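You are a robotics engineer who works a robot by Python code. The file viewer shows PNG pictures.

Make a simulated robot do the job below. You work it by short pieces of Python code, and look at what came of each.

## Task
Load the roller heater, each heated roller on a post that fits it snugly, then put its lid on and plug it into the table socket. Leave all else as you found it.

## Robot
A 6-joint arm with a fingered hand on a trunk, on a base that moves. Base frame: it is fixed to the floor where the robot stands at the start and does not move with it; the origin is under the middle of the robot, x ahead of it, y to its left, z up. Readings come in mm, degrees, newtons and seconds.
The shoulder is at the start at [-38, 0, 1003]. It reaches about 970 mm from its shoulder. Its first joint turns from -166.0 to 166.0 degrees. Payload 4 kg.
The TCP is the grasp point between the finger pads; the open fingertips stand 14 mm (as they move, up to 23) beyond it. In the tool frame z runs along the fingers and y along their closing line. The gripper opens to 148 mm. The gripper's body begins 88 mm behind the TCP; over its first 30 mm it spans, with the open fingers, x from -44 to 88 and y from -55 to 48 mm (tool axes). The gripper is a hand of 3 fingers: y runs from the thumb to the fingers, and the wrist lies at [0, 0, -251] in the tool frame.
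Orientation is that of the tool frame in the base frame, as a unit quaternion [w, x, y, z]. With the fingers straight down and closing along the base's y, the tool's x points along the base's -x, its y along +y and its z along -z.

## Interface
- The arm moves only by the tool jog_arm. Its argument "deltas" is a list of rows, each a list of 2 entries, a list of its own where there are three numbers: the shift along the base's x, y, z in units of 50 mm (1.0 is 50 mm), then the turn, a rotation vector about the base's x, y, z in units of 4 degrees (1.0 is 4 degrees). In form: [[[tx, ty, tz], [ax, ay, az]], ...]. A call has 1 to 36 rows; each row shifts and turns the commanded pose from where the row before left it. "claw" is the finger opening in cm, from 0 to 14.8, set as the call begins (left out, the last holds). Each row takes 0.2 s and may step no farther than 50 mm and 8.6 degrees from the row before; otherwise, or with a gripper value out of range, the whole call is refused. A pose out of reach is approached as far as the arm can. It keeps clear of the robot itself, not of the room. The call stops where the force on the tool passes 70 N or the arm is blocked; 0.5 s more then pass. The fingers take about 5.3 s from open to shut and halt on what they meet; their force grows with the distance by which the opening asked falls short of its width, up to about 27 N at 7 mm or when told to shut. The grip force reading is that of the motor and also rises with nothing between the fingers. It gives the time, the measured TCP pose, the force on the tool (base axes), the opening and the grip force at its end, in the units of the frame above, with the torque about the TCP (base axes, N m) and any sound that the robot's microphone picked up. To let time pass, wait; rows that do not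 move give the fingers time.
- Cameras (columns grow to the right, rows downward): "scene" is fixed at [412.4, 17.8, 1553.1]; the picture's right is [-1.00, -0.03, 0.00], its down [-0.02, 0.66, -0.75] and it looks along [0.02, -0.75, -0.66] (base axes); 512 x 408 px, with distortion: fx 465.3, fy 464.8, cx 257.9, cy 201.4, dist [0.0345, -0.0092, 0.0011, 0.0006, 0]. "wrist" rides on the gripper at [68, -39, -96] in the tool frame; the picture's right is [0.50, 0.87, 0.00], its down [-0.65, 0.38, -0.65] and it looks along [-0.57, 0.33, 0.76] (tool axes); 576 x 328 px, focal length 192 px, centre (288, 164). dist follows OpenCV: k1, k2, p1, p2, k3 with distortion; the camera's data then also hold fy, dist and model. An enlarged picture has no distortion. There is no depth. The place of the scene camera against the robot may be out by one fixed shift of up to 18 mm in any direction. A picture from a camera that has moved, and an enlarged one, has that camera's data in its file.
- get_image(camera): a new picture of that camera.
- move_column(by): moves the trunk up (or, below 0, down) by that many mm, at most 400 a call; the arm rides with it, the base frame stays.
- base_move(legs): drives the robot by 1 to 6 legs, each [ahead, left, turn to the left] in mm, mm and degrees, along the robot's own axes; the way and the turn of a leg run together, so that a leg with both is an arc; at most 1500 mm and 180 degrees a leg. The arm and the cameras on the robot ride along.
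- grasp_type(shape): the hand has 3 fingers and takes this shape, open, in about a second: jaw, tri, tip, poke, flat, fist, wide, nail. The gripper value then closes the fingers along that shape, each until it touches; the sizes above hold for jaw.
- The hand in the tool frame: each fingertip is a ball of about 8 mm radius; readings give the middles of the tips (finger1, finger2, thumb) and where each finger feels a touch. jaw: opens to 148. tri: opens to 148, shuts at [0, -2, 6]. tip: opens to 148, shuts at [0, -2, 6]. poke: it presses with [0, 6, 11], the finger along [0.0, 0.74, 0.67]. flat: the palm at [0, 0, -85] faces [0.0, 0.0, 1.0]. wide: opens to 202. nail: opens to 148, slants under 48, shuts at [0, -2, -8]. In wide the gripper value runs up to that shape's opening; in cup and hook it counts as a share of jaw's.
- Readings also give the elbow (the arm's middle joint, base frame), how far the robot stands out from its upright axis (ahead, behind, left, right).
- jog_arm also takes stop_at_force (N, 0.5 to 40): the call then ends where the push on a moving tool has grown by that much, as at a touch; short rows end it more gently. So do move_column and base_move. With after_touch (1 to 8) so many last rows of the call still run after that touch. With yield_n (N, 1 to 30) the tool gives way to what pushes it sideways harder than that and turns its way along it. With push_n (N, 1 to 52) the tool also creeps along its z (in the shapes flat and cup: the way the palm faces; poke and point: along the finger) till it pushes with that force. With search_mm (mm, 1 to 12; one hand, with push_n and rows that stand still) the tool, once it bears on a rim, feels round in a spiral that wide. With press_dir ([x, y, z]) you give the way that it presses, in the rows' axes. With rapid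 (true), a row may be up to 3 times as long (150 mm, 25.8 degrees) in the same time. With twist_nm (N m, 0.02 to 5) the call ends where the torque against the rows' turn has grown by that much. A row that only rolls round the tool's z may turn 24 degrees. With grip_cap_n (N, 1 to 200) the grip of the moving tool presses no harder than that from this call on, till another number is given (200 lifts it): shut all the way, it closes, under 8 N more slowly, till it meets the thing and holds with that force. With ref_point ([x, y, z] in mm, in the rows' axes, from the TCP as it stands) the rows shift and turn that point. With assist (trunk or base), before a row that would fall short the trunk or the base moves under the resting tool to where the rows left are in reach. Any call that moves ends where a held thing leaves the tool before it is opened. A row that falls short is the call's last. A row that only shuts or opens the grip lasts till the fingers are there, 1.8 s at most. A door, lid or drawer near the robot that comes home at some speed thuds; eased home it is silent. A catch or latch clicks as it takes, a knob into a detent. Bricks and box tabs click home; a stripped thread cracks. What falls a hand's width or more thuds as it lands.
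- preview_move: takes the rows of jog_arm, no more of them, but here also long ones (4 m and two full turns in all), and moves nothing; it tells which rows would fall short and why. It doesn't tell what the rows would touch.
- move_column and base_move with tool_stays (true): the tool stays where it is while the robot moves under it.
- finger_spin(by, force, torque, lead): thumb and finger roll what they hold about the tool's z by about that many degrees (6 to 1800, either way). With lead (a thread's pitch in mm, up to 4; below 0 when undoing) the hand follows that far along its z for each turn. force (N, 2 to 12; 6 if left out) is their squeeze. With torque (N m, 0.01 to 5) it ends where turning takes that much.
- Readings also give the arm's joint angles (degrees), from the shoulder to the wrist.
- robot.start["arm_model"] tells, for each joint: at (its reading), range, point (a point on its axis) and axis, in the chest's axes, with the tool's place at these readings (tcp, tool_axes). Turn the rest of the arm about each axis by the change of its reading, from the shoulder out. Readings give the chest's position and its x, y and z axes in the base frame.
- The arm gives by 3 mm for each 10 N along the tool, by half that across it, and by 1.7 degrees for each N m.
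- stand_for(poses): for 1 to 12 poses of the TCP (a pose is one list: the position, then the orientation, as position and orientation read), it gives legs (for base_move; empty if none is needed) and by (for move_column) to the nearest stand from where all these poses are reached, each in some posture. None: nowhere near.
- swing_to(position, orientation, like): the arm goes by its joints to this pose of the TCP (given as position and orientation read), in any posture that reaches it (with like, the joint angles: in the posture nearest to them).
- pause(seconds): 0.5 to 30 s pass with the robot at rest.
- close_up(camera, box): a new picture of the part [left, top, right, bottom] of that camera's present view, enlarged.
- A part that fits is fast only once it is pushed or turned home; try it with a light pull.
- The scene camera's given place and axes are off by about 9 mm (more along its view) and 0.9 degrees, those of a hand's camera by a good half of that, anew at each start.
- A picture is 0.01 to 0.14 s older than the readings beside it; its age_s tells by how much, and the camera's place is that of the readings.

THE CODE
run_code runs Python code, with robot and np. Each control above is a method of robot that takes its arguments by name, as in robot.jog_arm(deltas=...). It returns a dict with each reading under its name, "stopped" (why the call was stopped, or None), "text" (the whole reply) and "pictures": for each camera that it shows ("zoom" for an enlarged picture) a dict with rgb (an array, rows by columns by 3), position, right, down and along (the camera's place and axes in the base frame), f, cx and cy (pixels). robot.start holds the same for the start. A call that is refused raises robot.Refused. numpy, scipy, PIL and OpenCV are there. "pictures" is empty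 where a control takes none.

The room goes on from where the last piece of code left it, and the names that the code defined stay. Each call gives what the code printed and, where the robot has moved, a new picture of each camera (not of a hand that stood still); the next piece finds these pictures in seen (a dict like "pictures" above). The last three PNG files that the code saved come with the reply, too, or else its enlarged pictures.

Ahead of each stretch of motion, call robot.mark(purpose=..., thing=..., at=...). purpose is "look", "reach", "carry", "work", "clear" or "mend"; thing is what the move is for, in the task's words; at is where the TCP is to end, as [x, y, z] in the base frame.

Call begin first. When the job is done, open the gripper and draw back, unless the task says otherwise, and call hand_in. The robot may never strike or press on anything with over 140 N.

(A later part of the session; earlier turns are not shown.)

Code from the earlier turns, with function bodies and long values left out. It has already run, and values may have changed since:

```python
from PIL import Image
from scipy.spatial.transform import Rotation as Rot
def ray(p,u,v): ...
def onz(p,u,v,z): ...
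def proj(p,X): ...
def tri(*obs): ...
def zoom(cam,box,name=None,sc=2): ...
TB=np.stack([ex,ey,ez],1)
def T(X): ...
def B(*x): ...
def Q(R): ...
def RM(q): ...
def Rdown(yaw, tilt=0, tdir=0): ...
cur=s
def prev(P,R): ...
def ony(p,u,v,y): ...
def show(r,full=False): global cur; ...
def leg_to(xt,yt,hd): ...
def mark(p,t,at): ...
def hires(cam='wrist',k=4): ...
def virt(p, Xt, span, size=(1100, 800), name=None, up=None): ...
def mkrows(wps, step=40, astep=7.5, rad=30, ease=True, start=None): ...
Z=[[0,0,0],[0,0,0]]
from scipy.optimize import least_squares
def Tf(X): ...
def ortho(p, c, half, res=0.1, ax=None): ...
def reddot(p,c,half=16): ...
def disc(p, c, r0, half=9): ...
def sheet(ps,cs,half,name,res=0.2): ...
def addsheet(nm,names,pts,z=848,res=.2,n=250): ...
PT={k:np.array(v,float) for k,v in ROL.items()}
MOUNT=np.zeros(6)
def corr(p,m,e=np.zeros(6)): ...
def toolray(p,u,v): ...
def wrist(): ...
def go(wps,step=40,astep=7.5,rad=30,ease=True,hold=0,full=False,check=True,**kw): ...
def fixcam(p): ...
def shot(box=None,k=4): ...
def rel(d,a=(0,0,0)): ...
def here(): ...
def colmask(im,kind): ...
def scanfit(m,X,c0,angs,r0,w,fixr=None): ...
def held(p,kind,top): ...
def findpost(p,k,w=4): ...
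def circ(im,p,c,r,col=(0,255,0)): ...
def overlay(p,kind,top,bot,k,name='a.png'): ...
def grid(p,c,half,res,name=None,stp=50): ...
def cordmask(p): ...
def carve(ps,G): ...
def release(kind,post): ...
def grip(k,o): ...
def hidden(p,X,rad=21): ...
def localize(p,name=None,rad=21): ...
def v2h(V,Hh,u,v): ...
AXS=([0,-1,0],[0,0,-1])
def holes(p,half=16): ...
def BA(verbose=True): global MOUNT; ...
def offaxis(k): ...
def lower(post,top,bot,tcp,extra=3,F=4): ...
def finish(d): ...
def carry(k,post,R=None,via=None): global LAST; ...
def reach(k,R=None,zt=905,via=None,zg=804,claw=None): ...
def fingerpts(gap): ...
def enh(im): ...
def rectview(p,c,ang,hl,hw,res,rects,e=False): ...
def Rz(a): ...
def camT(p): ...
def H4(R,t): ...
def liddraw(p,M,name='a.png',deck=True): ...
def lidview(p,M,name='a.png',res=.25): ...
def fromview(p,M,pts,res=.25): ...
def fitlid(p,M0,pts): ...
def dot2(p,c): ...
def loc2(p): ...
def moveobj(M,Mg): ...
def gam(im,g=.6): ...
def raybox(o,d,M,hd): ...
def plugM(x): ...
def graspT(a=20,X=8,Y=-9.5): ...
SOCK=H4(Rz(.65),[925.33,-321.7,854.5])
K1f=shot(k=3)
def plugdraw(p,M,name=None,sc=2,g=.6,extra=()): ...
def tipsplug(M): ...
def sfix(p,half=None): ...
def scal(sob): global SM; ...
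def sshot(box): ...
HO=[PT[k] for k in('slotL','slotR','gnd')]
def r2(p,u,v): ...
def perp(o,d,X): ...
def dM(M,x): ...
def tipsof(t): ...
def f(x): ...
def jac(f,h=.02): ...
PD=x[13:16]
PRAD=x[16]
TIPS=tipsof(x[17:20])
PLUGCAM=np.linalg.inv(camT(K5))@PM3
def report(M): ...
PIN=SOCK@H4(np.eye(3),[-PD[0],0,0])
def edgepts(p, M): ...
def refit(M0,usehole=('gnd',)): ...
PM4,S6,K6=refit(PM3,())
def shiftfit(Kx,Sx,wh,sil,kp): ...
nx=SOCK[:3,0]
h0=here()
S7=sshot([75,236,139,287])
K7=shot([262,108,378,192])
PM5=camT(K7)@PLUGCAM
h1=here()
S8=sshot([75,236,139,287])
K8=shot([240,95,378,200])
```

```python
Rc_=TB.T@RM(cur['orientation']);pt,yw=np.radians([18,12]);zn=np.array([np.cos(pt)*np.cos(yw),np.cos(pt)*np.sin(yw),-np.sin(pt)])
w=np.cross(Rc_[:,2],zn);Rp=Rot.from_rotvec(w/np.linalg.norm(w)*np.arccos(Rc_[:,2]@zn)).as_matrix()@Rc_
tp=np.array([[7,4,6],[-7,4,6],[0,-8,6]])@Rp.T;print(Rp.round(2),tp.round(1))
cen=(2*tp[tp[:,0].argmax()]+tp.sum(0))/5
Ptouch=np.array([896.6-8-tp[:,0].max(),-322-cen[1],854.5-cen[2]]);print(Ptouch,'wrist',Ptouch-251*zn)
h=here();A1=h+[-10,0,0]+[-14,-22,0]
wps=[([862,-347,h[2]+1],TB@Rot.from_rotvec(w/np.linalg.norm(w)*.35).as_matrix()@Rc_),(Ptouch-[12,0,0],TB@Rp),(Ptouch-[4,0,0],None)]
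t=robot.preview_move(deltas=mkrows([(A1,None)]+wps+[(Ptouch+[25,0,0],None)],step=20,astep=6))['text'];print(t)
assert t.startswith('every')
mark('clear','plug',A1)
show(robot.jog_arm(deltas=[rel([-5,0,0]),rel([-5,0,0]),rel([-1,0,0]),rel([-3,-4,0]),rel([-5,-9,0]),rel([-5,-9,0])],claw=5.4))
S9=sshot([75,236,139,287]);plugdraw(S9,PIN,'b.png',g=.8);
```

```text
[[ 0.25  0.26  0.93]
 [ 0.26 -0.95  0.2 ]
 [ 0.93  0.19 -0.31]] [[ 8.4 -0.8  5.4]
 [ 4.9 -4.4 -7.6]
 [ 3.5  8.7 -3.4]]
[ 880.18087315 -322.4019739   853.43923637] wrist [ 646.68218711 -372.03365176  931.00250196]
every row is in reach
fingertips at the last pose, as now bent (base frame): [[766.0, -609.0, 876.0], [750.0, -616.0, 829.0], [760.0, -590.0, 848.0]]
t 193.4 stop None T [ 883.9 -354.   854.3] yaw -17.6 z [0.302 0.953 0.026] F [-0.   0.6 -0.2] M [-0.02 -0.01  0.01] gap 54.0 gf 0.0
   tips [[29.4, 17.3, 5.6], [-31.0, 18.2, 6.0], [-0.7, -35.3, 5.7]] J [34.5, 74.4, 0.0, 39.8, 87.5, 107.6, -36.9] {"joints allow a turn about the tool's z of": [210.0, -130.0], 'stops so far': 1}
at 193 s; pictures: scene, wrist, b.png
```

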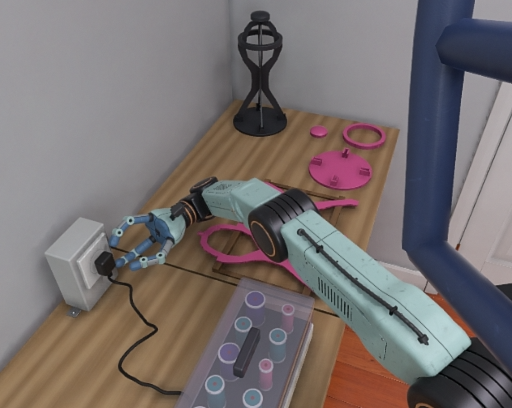

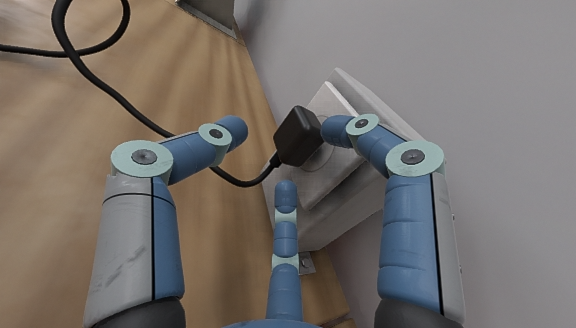

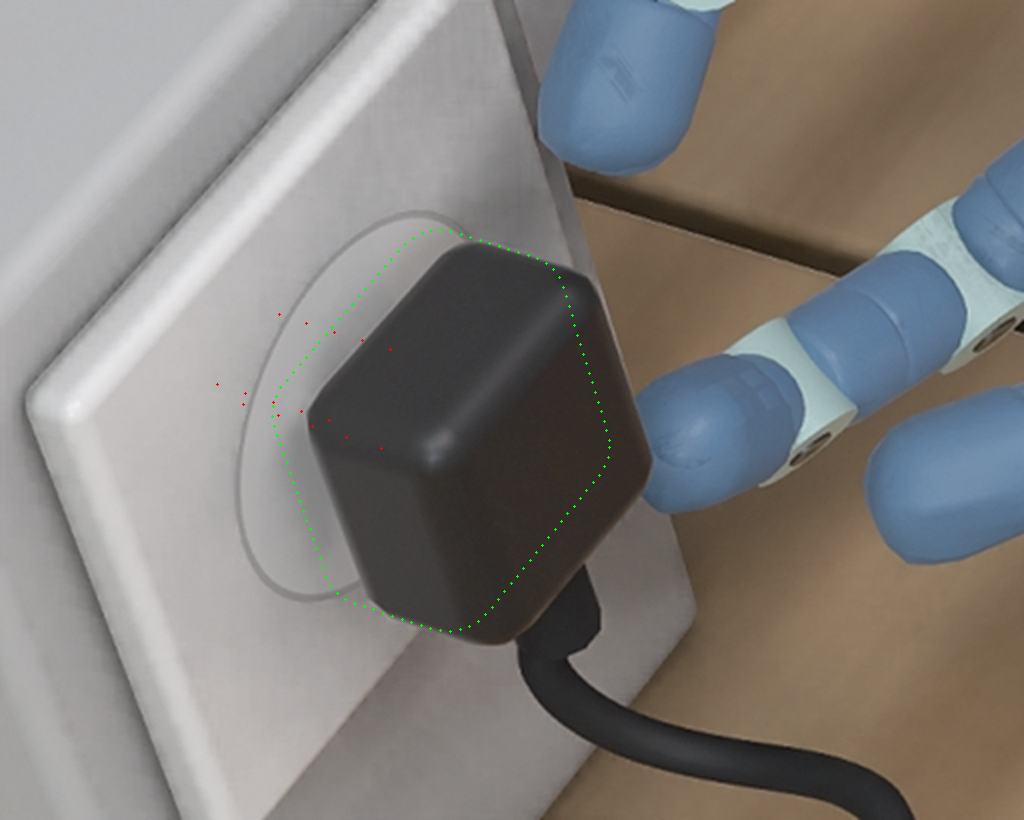

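```python
mark('reach','plug',Ptouch)
go(wps,step=14,astep=6,rad=12,claw=0,grip_cap_n=22)
S10=sshot([75,236,139,287]);plugdraw(S10,PIN,'a.png',g=.8);print(tipsplug(PIN))
assert np.abs((here()-Ptouch)[1:]).max()<4 and cur['stopped'] is None
mark('work','plug',Ptouch+[6,0,0])
r=show(robot.jog_arm(deltas=[Z]*8,push_n=46,press_dir=[float(v) for v in B(nx)]),True)
S11=sshot([75,236,139,287]);plugdraw(S11,PIN,'b.png',g=.8);print(tipsplug(PIN))
K11=shot([220,80,378,200]);plugdraw(K11,PIN,'c.png',g=.7);
```

```text
t 196.4 stop None T [ 875.4 -322.2  854.1] yaw -74.2 z [ 0.929  0.198 -0.312] F [ 0.7 -0.3  0.1] M [-0.01  0.04  0.01] gap 0.0 gf 2.7
   tips [[5.2, 2.9, 7.6], [-5.8, 3.5, 7.1], [0.8, -7.4, 6.3]] J [23.6, 33.4, 0.0, 117.7, 139.2, 59.8, -85.5] {"joints allow a turn about the tool's z of": [250.0, -80.0], 'stops so far': 1}
   here [ 875.9 -322.3  853.7] err [-0.3  0.1  0.2]
[[-28.7, 0.0, 2.2], [-31.8, -3.5, -7.8], [-33.6, 8.4, -3.5]]
t 198.3 stop None T [ 888.5 -324.6  854.2] yaw -74.1 z [ 0.925  0.198 -0.323] F [-42.5  -5.1   2.1] M [-0.03  0.18  0.11] gap 2.4 gf 21.5
   tips [[3.1, 0.7, 3.3], [-7.5, 0.2, 4.0], [0.0, -9.2, 4.2]] J [23.0, 34.4, 0.0, 114.3, 138.4, 56.9, -83.5] {'mean force': [-24.55, 4.45, 1.32], 'touch': [None, [-2.7, -0.2, 8.6], [1.9, -6.3, 7.5]], "joints allow a turn about the tool's z of": [250.0, -90.0], 'heard': 'snap', 'stops so far': 1}
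t: 198.3
position: [731.9, -599.3, 854.2]
orientation: [0.095, 0.813, 0.032, 0.574]
ft_force: [-41.8, 9.2, 2.1]
mean force: [-24.55, 4.45, 1.32]
ft_torque: [0.03, 0.18, 0.11]
finger_gap: 2.4
gripper_force: 21.5
shape: jaw
fingertips: [[3.1, 0.7, 3.3], [-7.5, 0.2, 4.0], [0.0, -9.2, 4.2]]
touch: [-, [-2.7, -0.2, 8.6], [1.9, -6.3, 7.5]]
joint angles: [23.0, 34.4, 0.0, 114.3, 138.4, 56.9, -83.5]
elbow: [398.0, -448.7, 1241.6]
joints allow a turn about the tool's z of: [250.0, -90.0]
trunk travel left (down, up): [-152.0, 164.0]
robot x, y, heading: [200.3, -279.5, -18.9]
stands out: [619.0, 318.0, 361.0, 260.0]
chest position: [136.4, -258.4, 1008.2]
chest axes: [[0.9291, -0.3166, -0.1913], [0.3226, 0.9465, 0.0004], [0.1809, -0.0621, 0.9815]]
heard: snap
stops so far: 1
[[-20.2, -1.0, 1.5], [-22.5, -3.2, -8.7], [-22.7, 7.7, -3.6]]
at 198 s; pictures: scene, wrist, a.png, b.png, c.png
```

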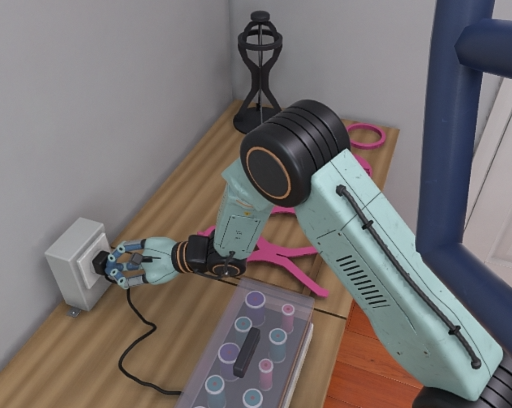

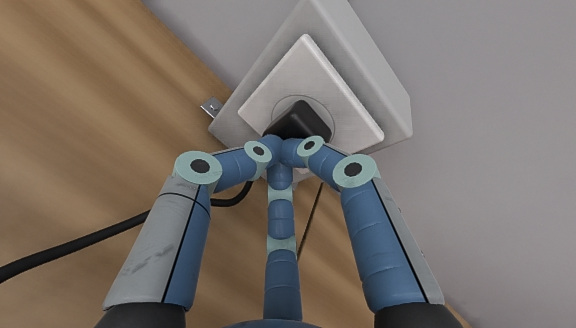

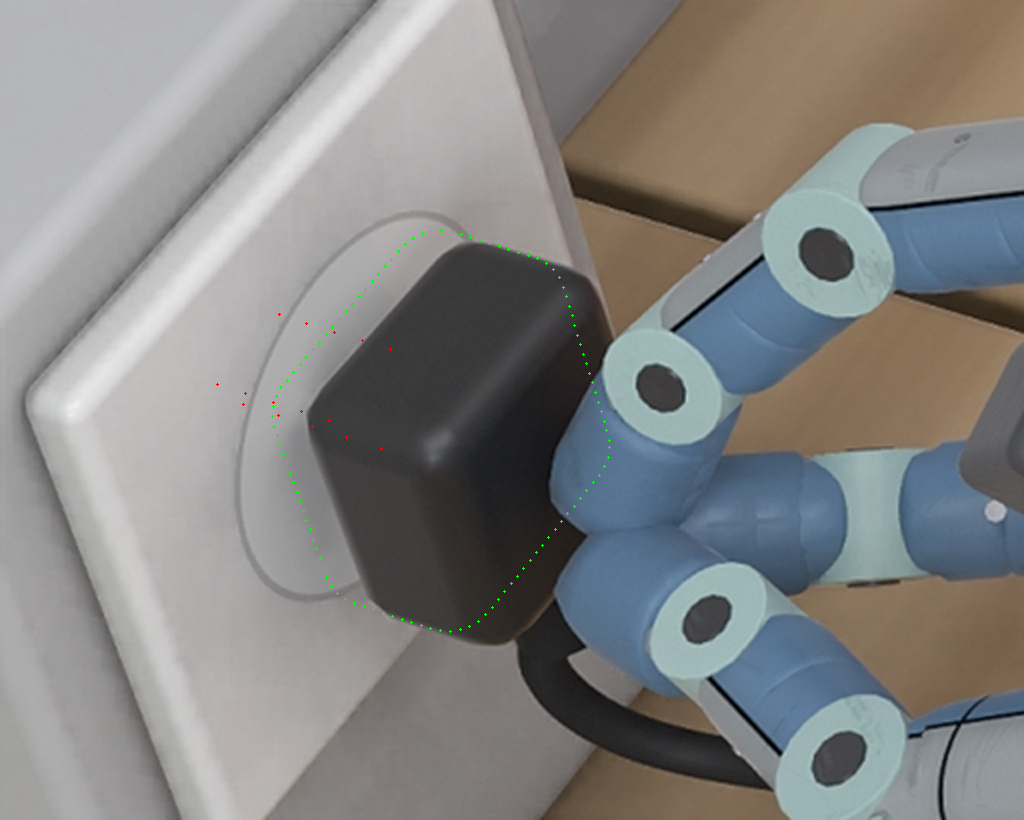

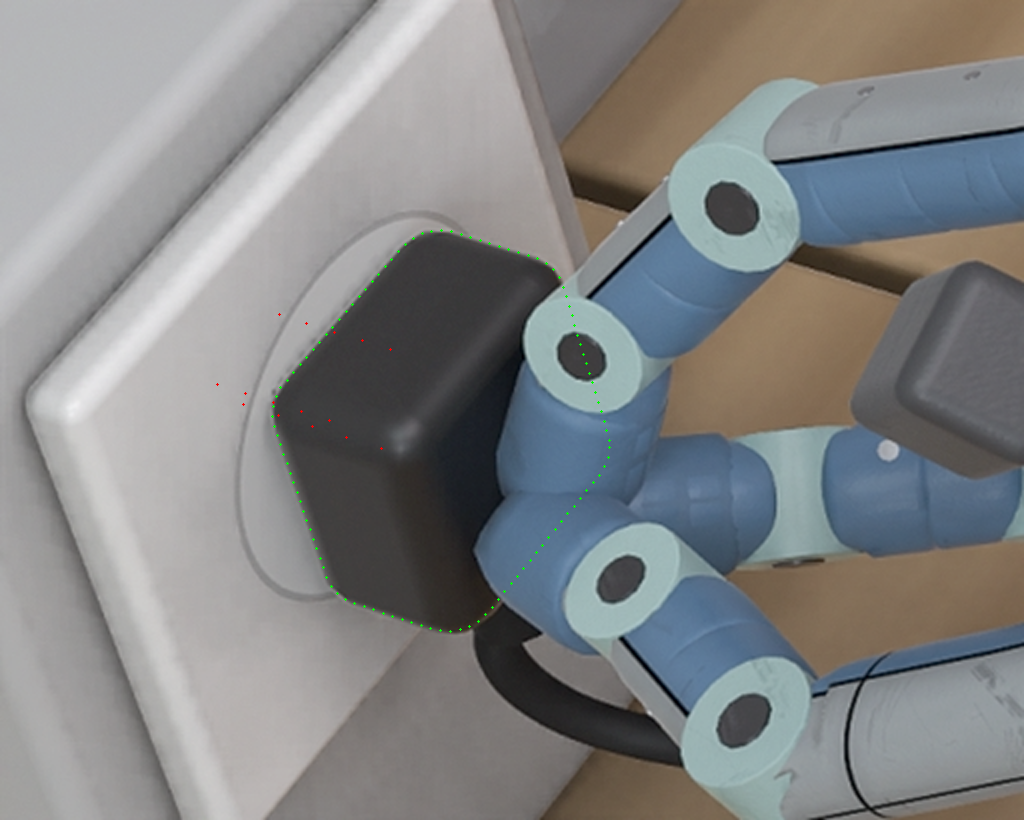

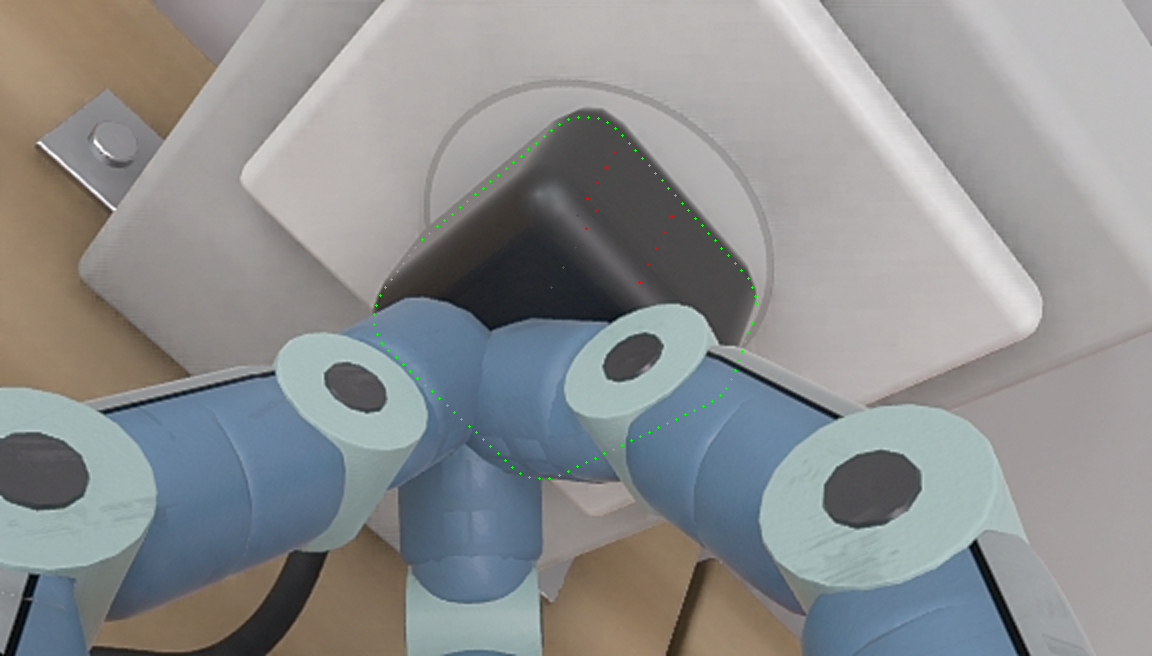

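```python
h=here();E=[775,-300,985];mark('clear','plug',E)
go([(h+[-55,-3,10],None),(E,Rdown(-100,5,0))],step=22,astep=7,rad=25,claw=10)
S12=sshot([75,236,139,287]);plugdraw(S12,PIN,'a.png',g=.8)
KF=shot(k=4);virt(KF,[560,-226,825],420,name='b.png')
im,X=ortho(K1f,[631,-226,815],170,.3,AXS);Image.fromarray(enh(im[280:860])).save('c.png')
```

```text
t 201.8 stop None T [ 793.6 -297.4  985.7] yaw -99.9 z [ 0.096 -0.004 -0.995] F [-0.5  0.8 -0.6] M [-0.   -0.02 -0.01] gap 101.9 gf 0.0
   tips [[50.0, 28.5, 5.3], [-50.0, 28.8, 5.8], [0.2, -59.3, 5.8]] J [12.4, 14.5, 0.0, 85.7, 3.7, 63.3, 87.0] {"joints allow a turn about the tool's z of": [80.0, -260.0], 'stops so far': 1}
   here [ 793.7 -297.9  985.3] err [18.7  2.1  0.3]
at 202 s; pictures: scene, wrist, a.png, b.png, c.png
```

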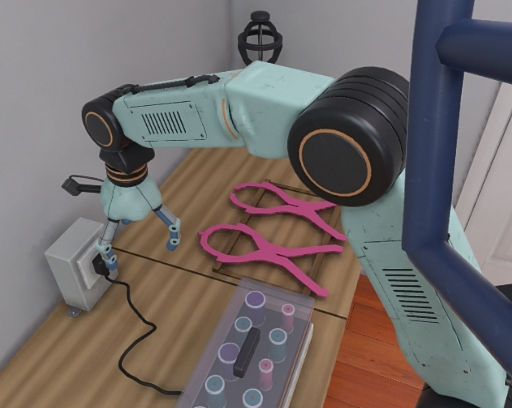

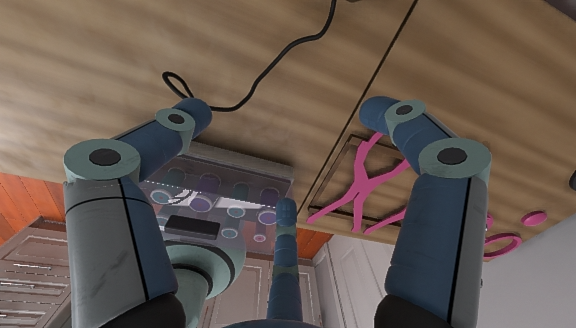

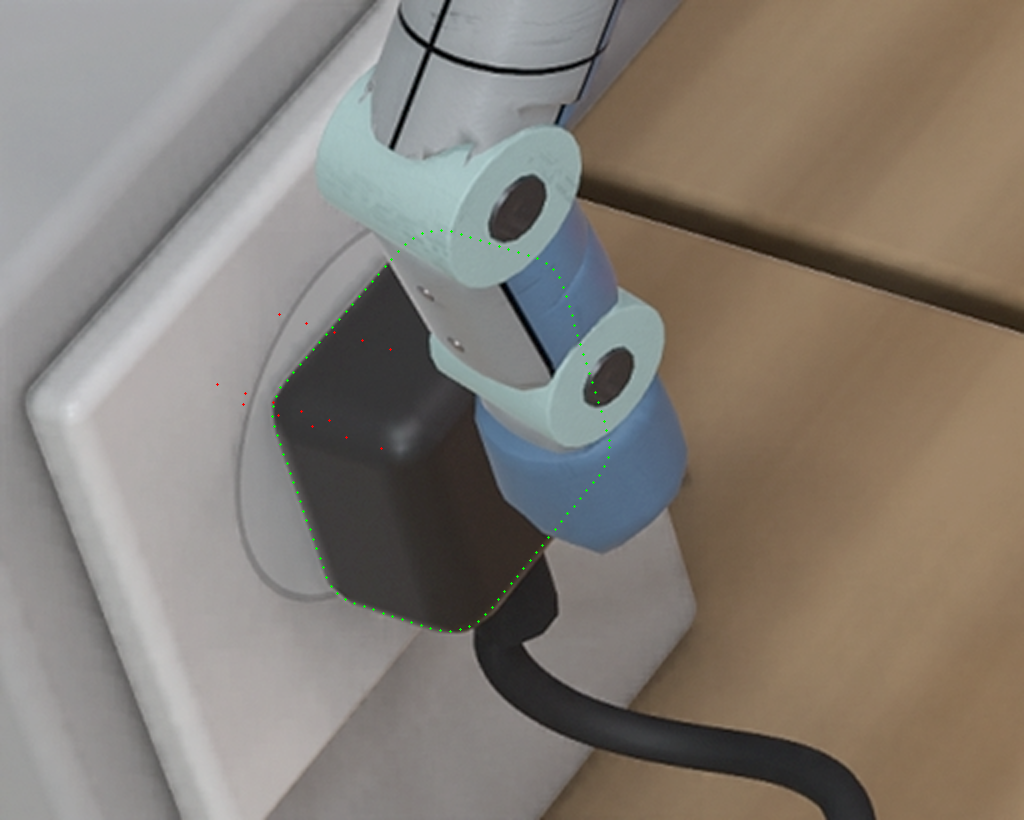

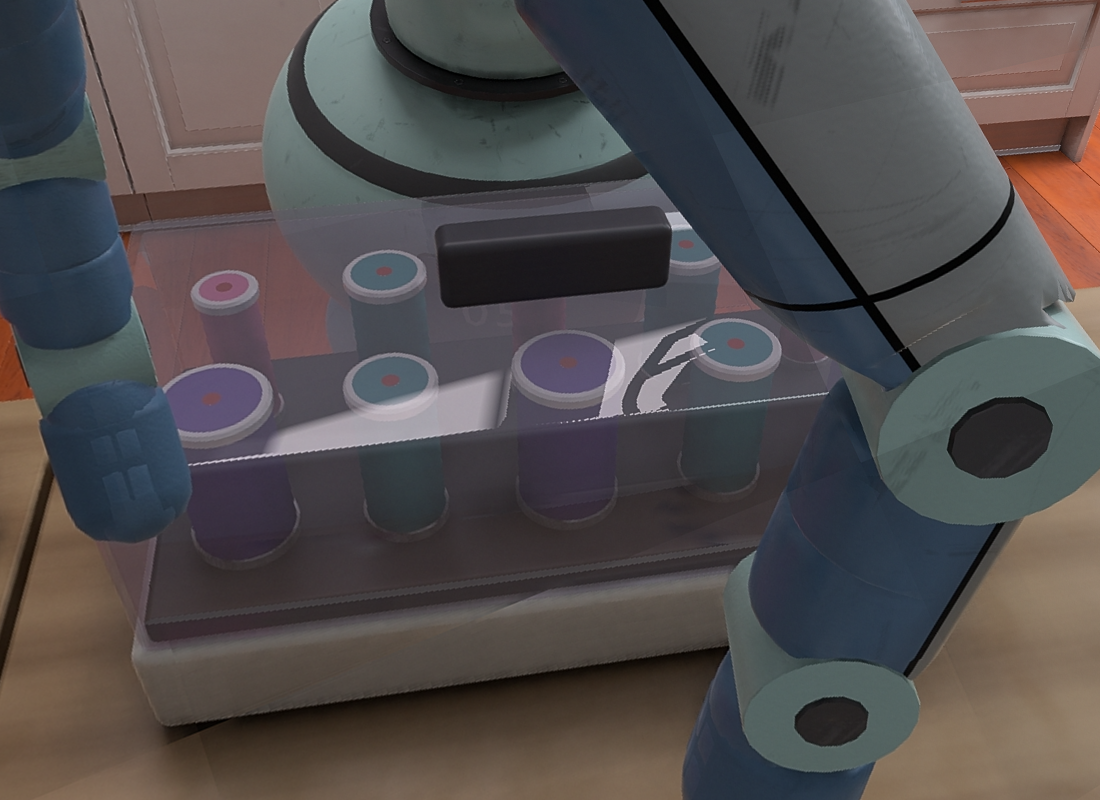

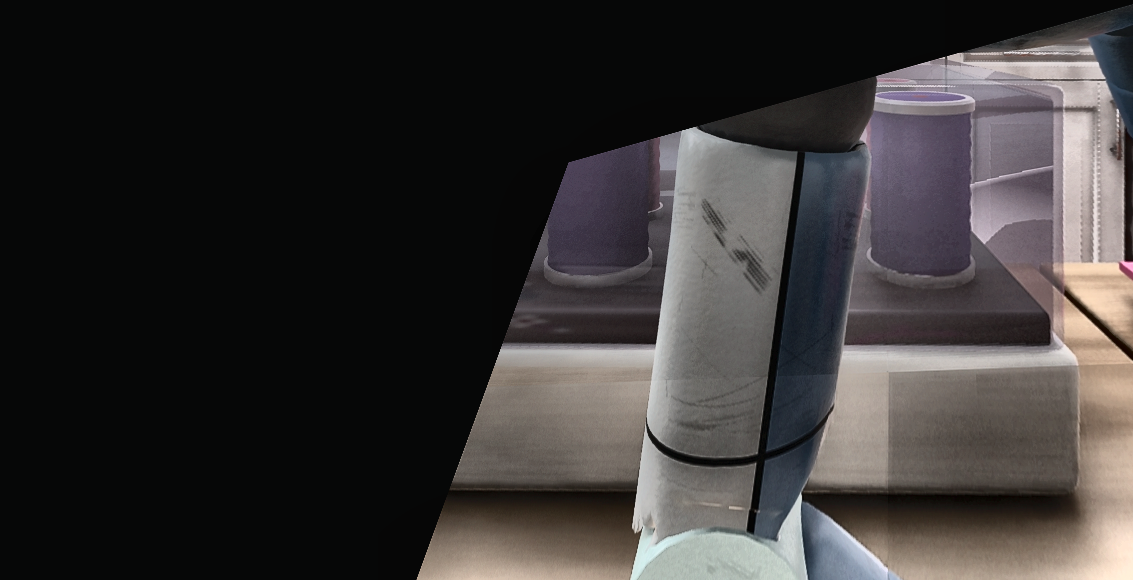

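Request:
hand_in()

```text
Handed in.
```

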